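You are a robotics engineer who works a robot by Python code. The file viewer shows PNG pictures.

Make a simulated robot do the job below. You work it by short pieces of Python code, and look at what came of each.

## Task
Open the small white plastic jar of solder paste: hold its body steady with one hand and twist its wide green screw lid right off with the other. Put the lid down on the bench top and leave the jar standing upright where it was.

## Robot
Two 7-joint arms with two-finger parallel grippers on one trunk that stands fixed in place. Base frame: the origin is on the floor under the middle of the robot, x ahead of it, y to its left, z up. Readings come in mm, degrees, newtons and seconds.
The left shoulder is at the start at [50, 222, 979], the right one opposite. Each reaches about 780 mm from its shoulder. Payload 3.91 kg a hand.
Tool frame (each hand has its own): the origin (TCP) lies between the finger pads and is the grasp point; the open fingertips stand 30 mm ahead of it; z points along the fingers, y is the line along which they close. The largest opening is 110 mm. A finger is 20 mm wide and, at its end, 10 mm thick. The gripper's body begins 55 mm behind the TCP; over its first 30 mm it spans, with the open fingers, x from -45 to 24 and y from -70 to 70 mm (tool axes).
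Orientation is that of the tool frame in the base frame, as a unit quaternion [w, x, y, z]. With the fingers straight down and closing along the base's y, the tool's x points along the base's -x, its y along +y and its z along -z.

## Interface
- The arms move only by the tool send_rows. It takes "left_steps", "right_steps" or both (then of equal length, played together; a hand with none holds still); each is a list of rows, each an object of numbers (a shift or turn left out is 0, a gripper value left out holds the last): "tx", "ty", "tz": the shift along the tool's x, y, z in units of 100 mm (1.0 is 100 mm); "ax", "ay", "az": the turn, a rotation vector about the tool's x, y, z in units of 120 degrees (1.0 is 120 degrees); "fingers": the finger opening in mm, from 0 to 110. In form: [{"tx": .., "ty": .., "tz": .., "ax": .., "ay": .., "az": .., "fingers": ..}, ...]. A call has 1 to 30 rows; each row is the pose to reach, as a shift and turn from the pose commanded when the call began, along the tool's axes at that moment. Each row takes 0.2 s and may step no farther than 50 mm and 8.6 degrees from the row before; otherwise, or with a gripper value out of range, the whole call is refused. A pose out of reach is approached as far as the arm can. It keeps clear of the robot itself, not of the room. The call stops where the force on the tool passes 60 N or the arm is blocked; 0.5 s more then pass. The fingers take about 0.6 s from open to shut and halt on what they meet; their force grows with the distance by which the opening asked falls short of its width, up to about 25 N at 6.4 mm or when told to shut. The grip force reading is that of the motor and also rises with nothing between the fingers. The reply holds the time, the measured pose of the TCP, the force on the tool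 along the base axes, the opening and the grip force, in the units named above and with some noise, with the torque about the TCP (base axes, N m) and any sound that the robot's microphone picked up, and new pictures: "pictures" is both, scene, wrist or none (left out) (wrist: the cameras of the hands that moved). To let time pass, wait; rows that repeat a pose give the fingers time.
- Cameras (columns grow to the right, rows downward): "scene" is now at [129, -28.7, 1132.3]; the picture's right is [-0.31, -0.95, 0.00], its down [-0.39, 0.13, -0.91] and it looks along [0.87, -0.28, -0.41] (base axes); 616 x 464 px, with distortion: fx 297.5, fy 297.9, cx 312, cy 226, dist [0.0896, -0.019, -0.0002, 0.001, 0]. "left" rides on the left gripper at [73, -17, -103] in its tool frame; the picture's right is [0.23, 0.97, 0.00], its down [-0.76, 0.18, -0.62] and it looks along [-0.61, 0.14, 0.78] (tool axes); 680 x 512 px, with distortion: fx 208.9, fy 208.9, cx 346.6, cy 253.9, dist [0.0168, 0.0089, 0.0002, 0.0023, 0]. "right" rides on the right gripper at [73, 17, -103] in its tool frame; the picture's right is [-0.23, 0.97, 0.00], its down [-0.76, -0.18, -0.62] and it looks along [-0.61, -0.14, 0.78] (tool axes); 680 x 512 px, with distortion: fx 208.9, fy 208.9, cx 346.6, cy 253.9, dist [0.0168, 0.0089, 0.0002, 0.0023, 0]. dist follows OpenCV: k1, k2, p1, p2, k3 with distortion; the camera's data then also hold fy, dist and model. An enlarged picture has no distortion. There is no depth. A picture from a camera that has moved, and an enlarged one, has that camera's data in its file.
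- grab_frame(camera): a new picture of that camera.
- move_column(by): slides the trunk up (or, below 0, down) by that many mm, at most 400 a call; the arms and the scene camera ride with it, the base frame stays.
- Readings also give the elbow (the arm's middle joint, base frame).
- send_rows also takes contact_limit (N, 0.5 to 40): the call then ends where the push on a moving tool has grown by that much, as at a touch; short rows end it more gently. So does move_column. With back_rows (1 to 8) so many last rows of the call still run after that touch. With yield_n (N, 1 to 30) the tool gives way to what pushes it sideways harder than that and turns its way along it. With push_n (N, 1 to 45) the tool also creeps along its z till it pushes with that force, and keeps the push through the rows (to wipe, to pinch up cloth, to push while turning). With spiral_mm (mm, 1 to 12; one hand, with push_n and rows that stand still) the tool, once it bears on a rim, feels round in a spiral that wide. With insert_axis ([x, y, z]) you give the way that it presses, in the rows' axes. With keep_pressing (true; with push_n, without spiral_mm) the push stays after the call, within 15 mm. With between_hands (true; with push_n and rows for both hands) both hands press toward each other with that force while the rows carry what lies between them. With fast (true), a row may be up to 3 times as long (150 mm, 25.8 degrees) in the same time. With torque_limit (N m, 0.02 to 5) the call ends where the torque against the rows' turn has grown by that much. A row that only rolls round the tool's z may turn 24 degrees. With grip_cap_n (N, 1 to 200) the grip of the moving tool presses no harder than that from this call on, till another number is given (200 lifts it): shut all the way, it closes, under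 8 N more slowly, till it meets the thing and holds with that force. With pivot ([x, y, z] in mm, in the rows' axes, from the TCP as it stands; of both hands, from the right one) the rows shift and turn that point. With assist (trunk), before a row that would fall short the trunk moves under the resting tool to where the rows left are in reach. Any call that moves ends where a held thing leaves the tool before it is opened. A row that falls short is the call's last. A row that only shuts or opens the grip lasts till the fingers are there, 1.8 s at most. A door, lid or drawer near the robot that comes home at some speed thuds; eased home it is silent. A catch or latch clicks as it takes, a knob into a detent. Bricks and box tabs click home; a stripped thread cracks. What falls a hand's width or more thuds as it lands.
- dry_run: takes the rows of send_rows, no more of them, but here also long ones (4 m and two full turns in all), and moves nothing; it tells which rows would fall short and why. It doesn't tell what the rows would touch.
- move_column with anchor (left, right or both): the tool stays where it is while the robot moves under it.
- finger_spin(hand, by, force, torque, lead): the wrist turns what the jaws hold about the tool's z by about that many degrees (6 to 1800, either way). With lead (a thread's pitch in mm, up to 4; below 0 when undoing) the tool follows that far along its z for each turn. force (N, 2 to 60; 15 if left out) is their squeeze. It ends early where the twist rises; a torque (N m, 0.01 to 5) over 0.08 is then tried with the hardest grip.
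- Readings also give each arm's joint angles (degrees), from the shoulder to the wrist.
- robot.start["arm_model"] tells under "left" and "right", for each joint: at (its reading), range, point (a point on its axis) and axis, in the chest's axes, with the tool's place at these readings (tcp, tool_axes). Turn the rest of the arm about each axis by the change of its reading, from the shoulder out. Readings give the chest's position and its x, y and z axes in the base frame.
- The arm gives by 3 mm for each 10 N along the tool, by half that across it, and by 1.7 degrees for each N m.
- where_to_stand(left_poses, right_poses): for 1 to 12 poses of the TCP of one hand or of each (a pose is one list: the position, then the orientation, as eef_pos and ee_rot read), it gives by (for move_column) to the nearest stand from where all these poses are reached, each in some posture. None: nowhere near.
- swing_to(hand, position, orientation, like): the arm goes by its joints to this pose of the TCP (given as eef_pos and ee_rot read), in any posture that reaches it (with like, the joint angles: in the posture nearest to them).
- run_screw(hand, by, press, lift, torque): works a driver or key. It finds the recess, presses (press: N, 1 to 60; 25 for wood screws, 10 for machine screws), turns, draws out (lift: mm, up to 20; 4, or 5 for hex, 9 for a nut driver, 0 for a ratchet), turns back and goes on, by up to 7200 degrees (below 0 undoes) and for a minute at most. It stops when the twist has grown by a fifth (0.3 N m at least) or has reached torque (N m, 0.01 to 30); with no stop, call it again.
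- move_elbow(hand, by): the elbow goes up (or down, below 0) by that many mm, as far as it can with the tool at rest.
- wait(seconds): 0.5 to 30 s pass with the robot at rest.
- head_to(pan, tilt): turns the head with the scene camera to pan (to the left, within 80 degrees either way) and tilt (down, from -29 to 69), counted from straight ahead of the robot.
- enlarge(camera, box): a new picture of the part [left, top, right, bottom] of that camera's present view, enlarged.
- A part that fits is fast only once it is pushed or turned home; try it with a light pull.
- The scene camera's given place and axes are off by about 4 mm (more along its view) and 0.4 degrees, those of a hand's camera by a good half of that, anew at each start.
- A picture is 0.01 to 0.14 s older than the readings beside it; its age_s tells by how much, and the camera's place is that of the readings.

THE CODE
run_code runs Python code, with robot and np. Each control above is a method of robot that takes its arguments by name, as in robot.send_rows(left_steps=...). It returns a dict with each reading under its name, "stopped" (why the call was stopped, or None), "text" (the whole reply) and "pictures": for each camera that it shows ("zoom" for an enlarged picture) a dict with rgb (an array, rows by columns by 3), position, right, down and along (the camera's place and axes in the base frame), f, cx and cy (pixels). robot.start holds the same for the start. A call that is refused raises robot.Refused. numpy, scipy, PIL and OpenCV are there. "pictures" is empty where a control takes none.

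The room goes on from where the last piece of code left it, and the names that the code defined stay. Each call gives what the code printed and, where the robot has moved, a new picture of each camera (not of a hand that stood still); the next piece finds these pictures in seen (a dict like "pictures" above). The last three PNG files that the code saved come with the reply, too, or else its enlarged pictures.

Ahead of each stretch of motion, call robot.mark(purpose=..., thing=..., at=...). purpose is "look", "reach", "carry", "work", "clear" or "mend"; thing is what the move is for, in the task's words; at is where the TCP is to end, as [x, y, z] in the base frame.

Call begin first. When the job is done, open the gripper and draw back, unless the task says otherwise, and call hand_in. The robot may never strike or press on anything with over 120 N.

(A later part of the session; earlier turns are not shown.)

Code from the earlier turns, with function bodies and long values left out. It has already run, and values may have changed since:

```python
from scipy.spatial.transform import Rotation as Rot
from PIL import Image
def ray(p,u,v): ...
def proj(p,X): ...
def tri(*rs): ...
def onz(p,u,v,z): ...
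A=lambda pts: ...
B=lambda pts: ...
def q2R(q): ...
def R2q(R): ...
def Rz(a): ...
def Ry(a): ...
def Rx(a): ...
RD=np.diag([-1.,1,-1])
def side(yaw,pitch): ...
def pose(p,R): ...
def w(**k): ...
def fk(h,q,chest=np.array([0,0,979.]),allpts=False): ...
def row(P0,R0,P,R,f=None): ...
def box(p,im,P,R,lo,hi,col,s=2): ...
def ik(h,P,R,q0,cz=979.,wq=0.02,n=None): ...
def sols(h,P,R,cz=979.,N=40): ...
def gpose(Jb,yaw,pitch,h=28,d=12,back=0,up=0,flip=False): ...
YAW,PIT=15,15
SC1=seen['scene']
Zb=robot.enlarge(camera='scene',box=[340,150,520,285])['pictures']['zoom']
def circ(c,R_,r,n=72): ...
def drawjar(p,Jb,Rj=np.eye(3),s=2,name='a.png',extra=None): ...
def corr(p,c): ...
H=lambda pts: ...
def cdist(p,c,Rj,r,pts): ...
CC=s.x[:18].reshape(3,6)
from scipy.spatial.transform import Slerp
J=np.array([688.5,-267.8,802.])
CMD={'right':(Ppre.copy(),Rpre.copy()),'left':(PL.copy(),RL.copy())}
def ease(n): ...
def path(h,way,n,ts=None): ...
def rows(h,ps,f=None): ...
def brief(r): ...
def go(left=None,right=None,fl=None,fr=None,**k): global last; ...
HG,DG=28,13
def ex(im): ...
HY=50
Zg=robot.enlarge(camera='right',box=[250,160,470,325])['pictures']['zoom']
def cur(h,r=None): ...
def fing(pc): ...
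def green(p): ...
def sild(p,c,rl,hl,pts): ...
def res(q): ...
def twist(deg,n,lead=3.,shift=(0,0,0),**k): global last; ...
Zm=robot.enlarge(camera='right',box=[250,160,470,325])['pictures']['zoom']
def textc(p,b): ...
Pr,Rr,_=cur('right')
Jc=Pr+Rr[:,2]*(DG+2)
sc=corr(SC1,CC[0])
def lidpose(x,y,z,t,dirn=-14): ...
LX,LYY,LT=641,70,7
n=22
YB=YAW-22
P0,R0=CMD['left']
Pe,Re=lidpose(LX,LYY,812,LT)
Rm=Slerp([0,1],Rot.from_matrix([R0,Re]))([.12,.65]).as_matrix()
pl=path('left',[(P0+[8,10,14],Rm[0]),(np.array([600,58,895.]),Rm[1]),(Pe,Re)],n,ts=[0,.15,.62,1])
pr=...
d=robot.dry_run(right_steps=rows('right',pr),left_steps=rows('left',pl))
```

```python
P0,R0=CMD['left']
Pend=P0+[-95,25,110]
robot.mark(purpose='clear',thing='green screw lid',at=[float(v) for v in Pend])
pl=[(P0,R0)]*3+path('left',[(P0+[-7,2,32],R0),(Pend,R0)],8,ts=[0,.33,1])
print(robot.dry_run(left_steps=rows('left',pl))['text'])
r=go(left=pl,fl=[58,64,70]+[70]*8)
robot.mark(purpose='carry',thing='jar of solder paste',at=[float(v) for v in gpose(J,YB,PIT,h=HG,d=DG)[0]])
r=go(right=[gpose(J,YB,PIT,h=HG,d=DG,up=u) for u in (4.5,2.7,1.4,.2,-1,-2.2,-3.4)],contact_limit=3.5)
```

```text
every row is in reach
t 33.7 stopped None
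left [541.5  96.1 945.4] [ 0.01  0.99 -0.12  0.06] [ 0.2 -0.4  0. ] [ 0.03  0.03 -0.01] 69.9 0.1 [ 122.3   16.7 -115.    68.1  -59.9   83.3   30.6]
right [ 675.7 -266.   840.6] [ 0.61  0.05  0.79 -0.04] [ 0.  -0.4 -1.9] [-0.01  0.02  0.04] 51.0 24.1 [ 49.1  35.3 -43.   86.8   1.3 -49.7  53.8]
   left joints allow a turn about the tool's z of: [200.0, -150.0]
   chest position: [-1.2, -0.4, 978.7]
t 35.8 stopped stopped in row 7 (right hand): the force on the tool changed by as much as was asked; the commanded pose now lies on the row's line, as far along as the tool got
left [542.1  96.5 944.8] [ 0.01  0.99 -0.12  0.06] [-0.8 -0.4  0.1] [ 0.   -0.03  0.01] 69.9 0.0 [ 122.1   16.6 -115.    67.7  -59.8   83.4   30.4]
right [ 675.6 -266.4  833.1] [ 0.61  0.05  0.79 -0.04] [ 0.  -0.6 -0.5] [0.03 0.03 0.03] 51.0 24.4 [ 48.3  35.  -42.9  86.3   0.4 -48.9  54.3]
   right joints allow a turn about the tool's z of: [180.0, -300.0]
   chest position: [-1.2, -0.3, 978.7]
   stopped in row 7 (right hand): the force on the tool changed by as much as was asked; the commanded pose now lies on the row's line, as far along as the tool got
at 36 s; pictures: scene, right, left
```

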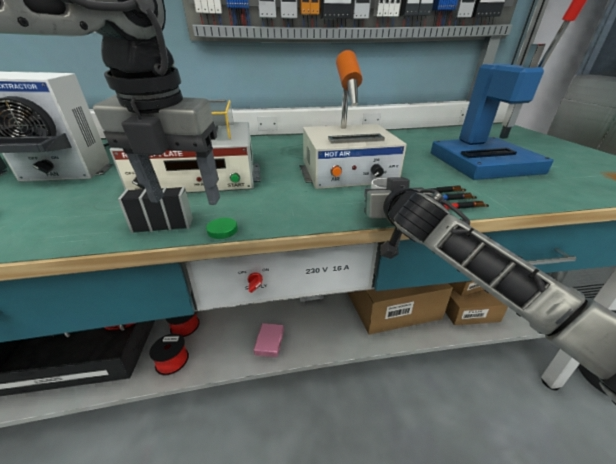

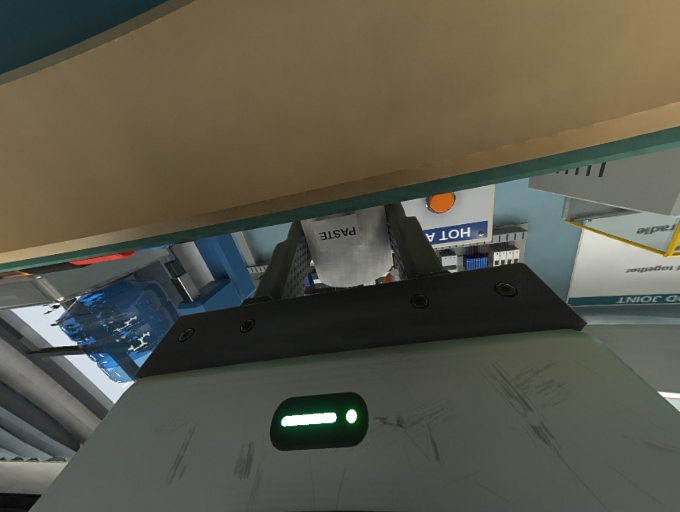

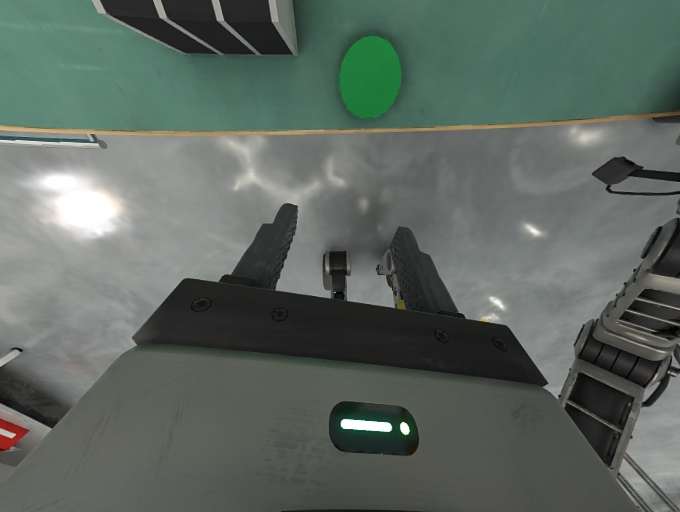

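```python
P0,R0=CMD['right']
Pend=P0-R0[:,2]*135+[0,-25,15]
robot.mark(purpose='clear',thing='jar of solder paste',at=[float(v) for v in Pend])
pr=[(P0,R0)]*3+path('right',[(P0-R0[:,2]*30,R0),(P0-R0[:,2]*60+[0,0,2],R0),(Pend,R0)],9)
print(robot.dry_run(right_steps=rows('right',pr))['text'])
r=go(right=pr,fr=[57,70,84]+[84]*9)
Zq=robot.enlarge(camera='scene',box=[300,125,500,275])['pictures']['zoom']
Zr=robot.enlarge(camera='scene',box=[340,150,520,285])['pictures']['zoom']
Zs=robot.enlarge(camera='scene',box=[110,160,310,310])['pictures']['zoom']
Image.fromarray(np.hstack([Zb['rgb'],Zr['rgb']])).save('a.png');Image.fromarray(np.hstack([Zs['rgb'],Zq['rgb']])).save('b.png')
```

```text
every row is in reach
t 39.0 stopped None
left [542.2  96.6 944.8] [ 0.01  0.99 -0.12  0.06] [0.3 0.1 0.8] [ 0.01 -0.02  0.01] 69.9 0.1 [ 122.1   16.6 -115.    67.7  -59.8   83.4   30.4]
right [ 546.5 -275.8  883.6] [ 0.61  0.05  0.79 -0.04] [-0.5 -0.2  0.7] [0.01 0.   0.  ] 83.9 0.1 [ 37.   52.6 -35.4 122.    6.3 -67.   58.4]
   right joints allow a turn about the tool's z of: [180.0, -290.0]
   chest position: [0.0, 0.5, 979.3]
at 39 s; pictures: scene, right, a.png, b.png
```

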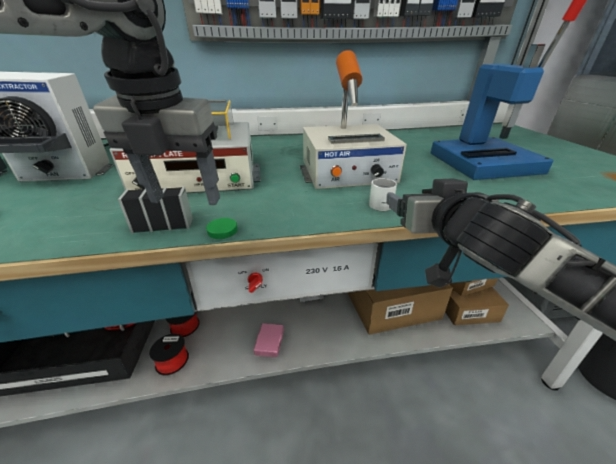

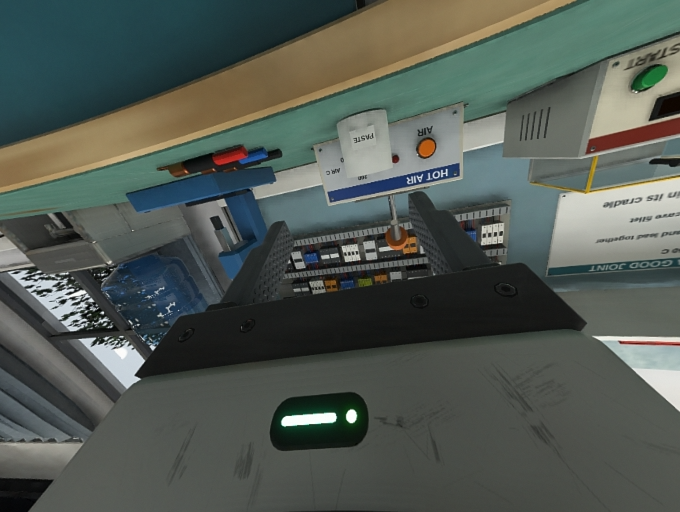

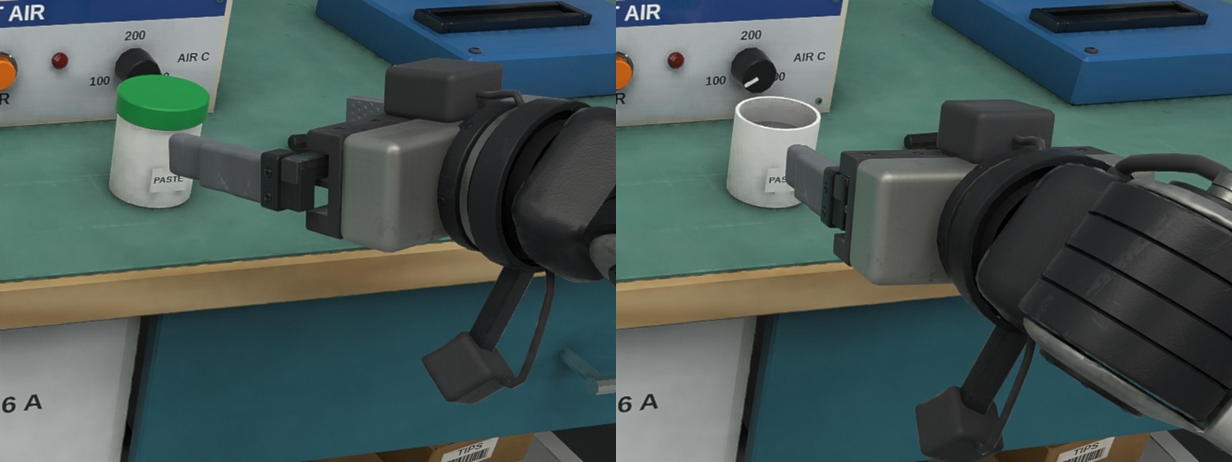

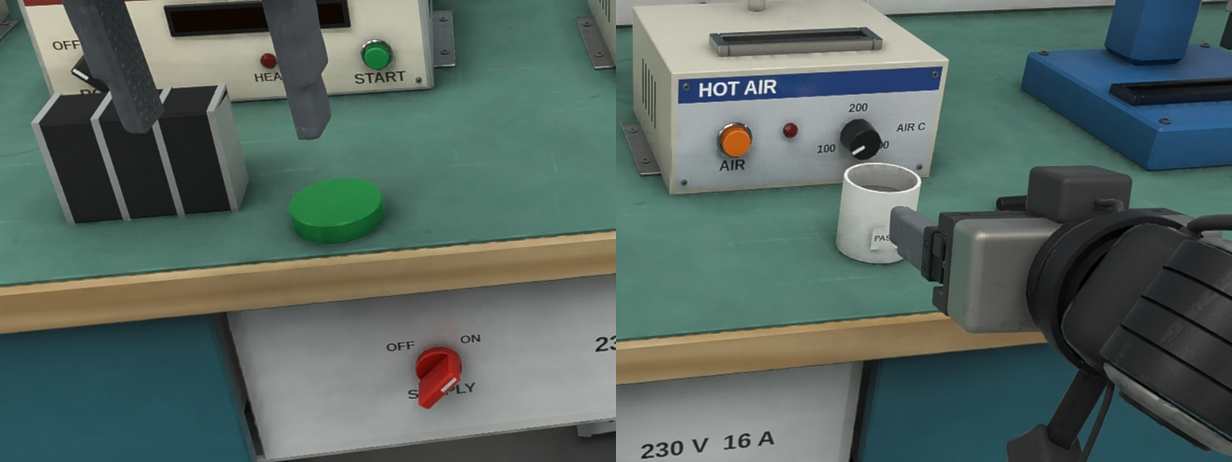

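Request:
hand_in()

```text
Handed in.
```

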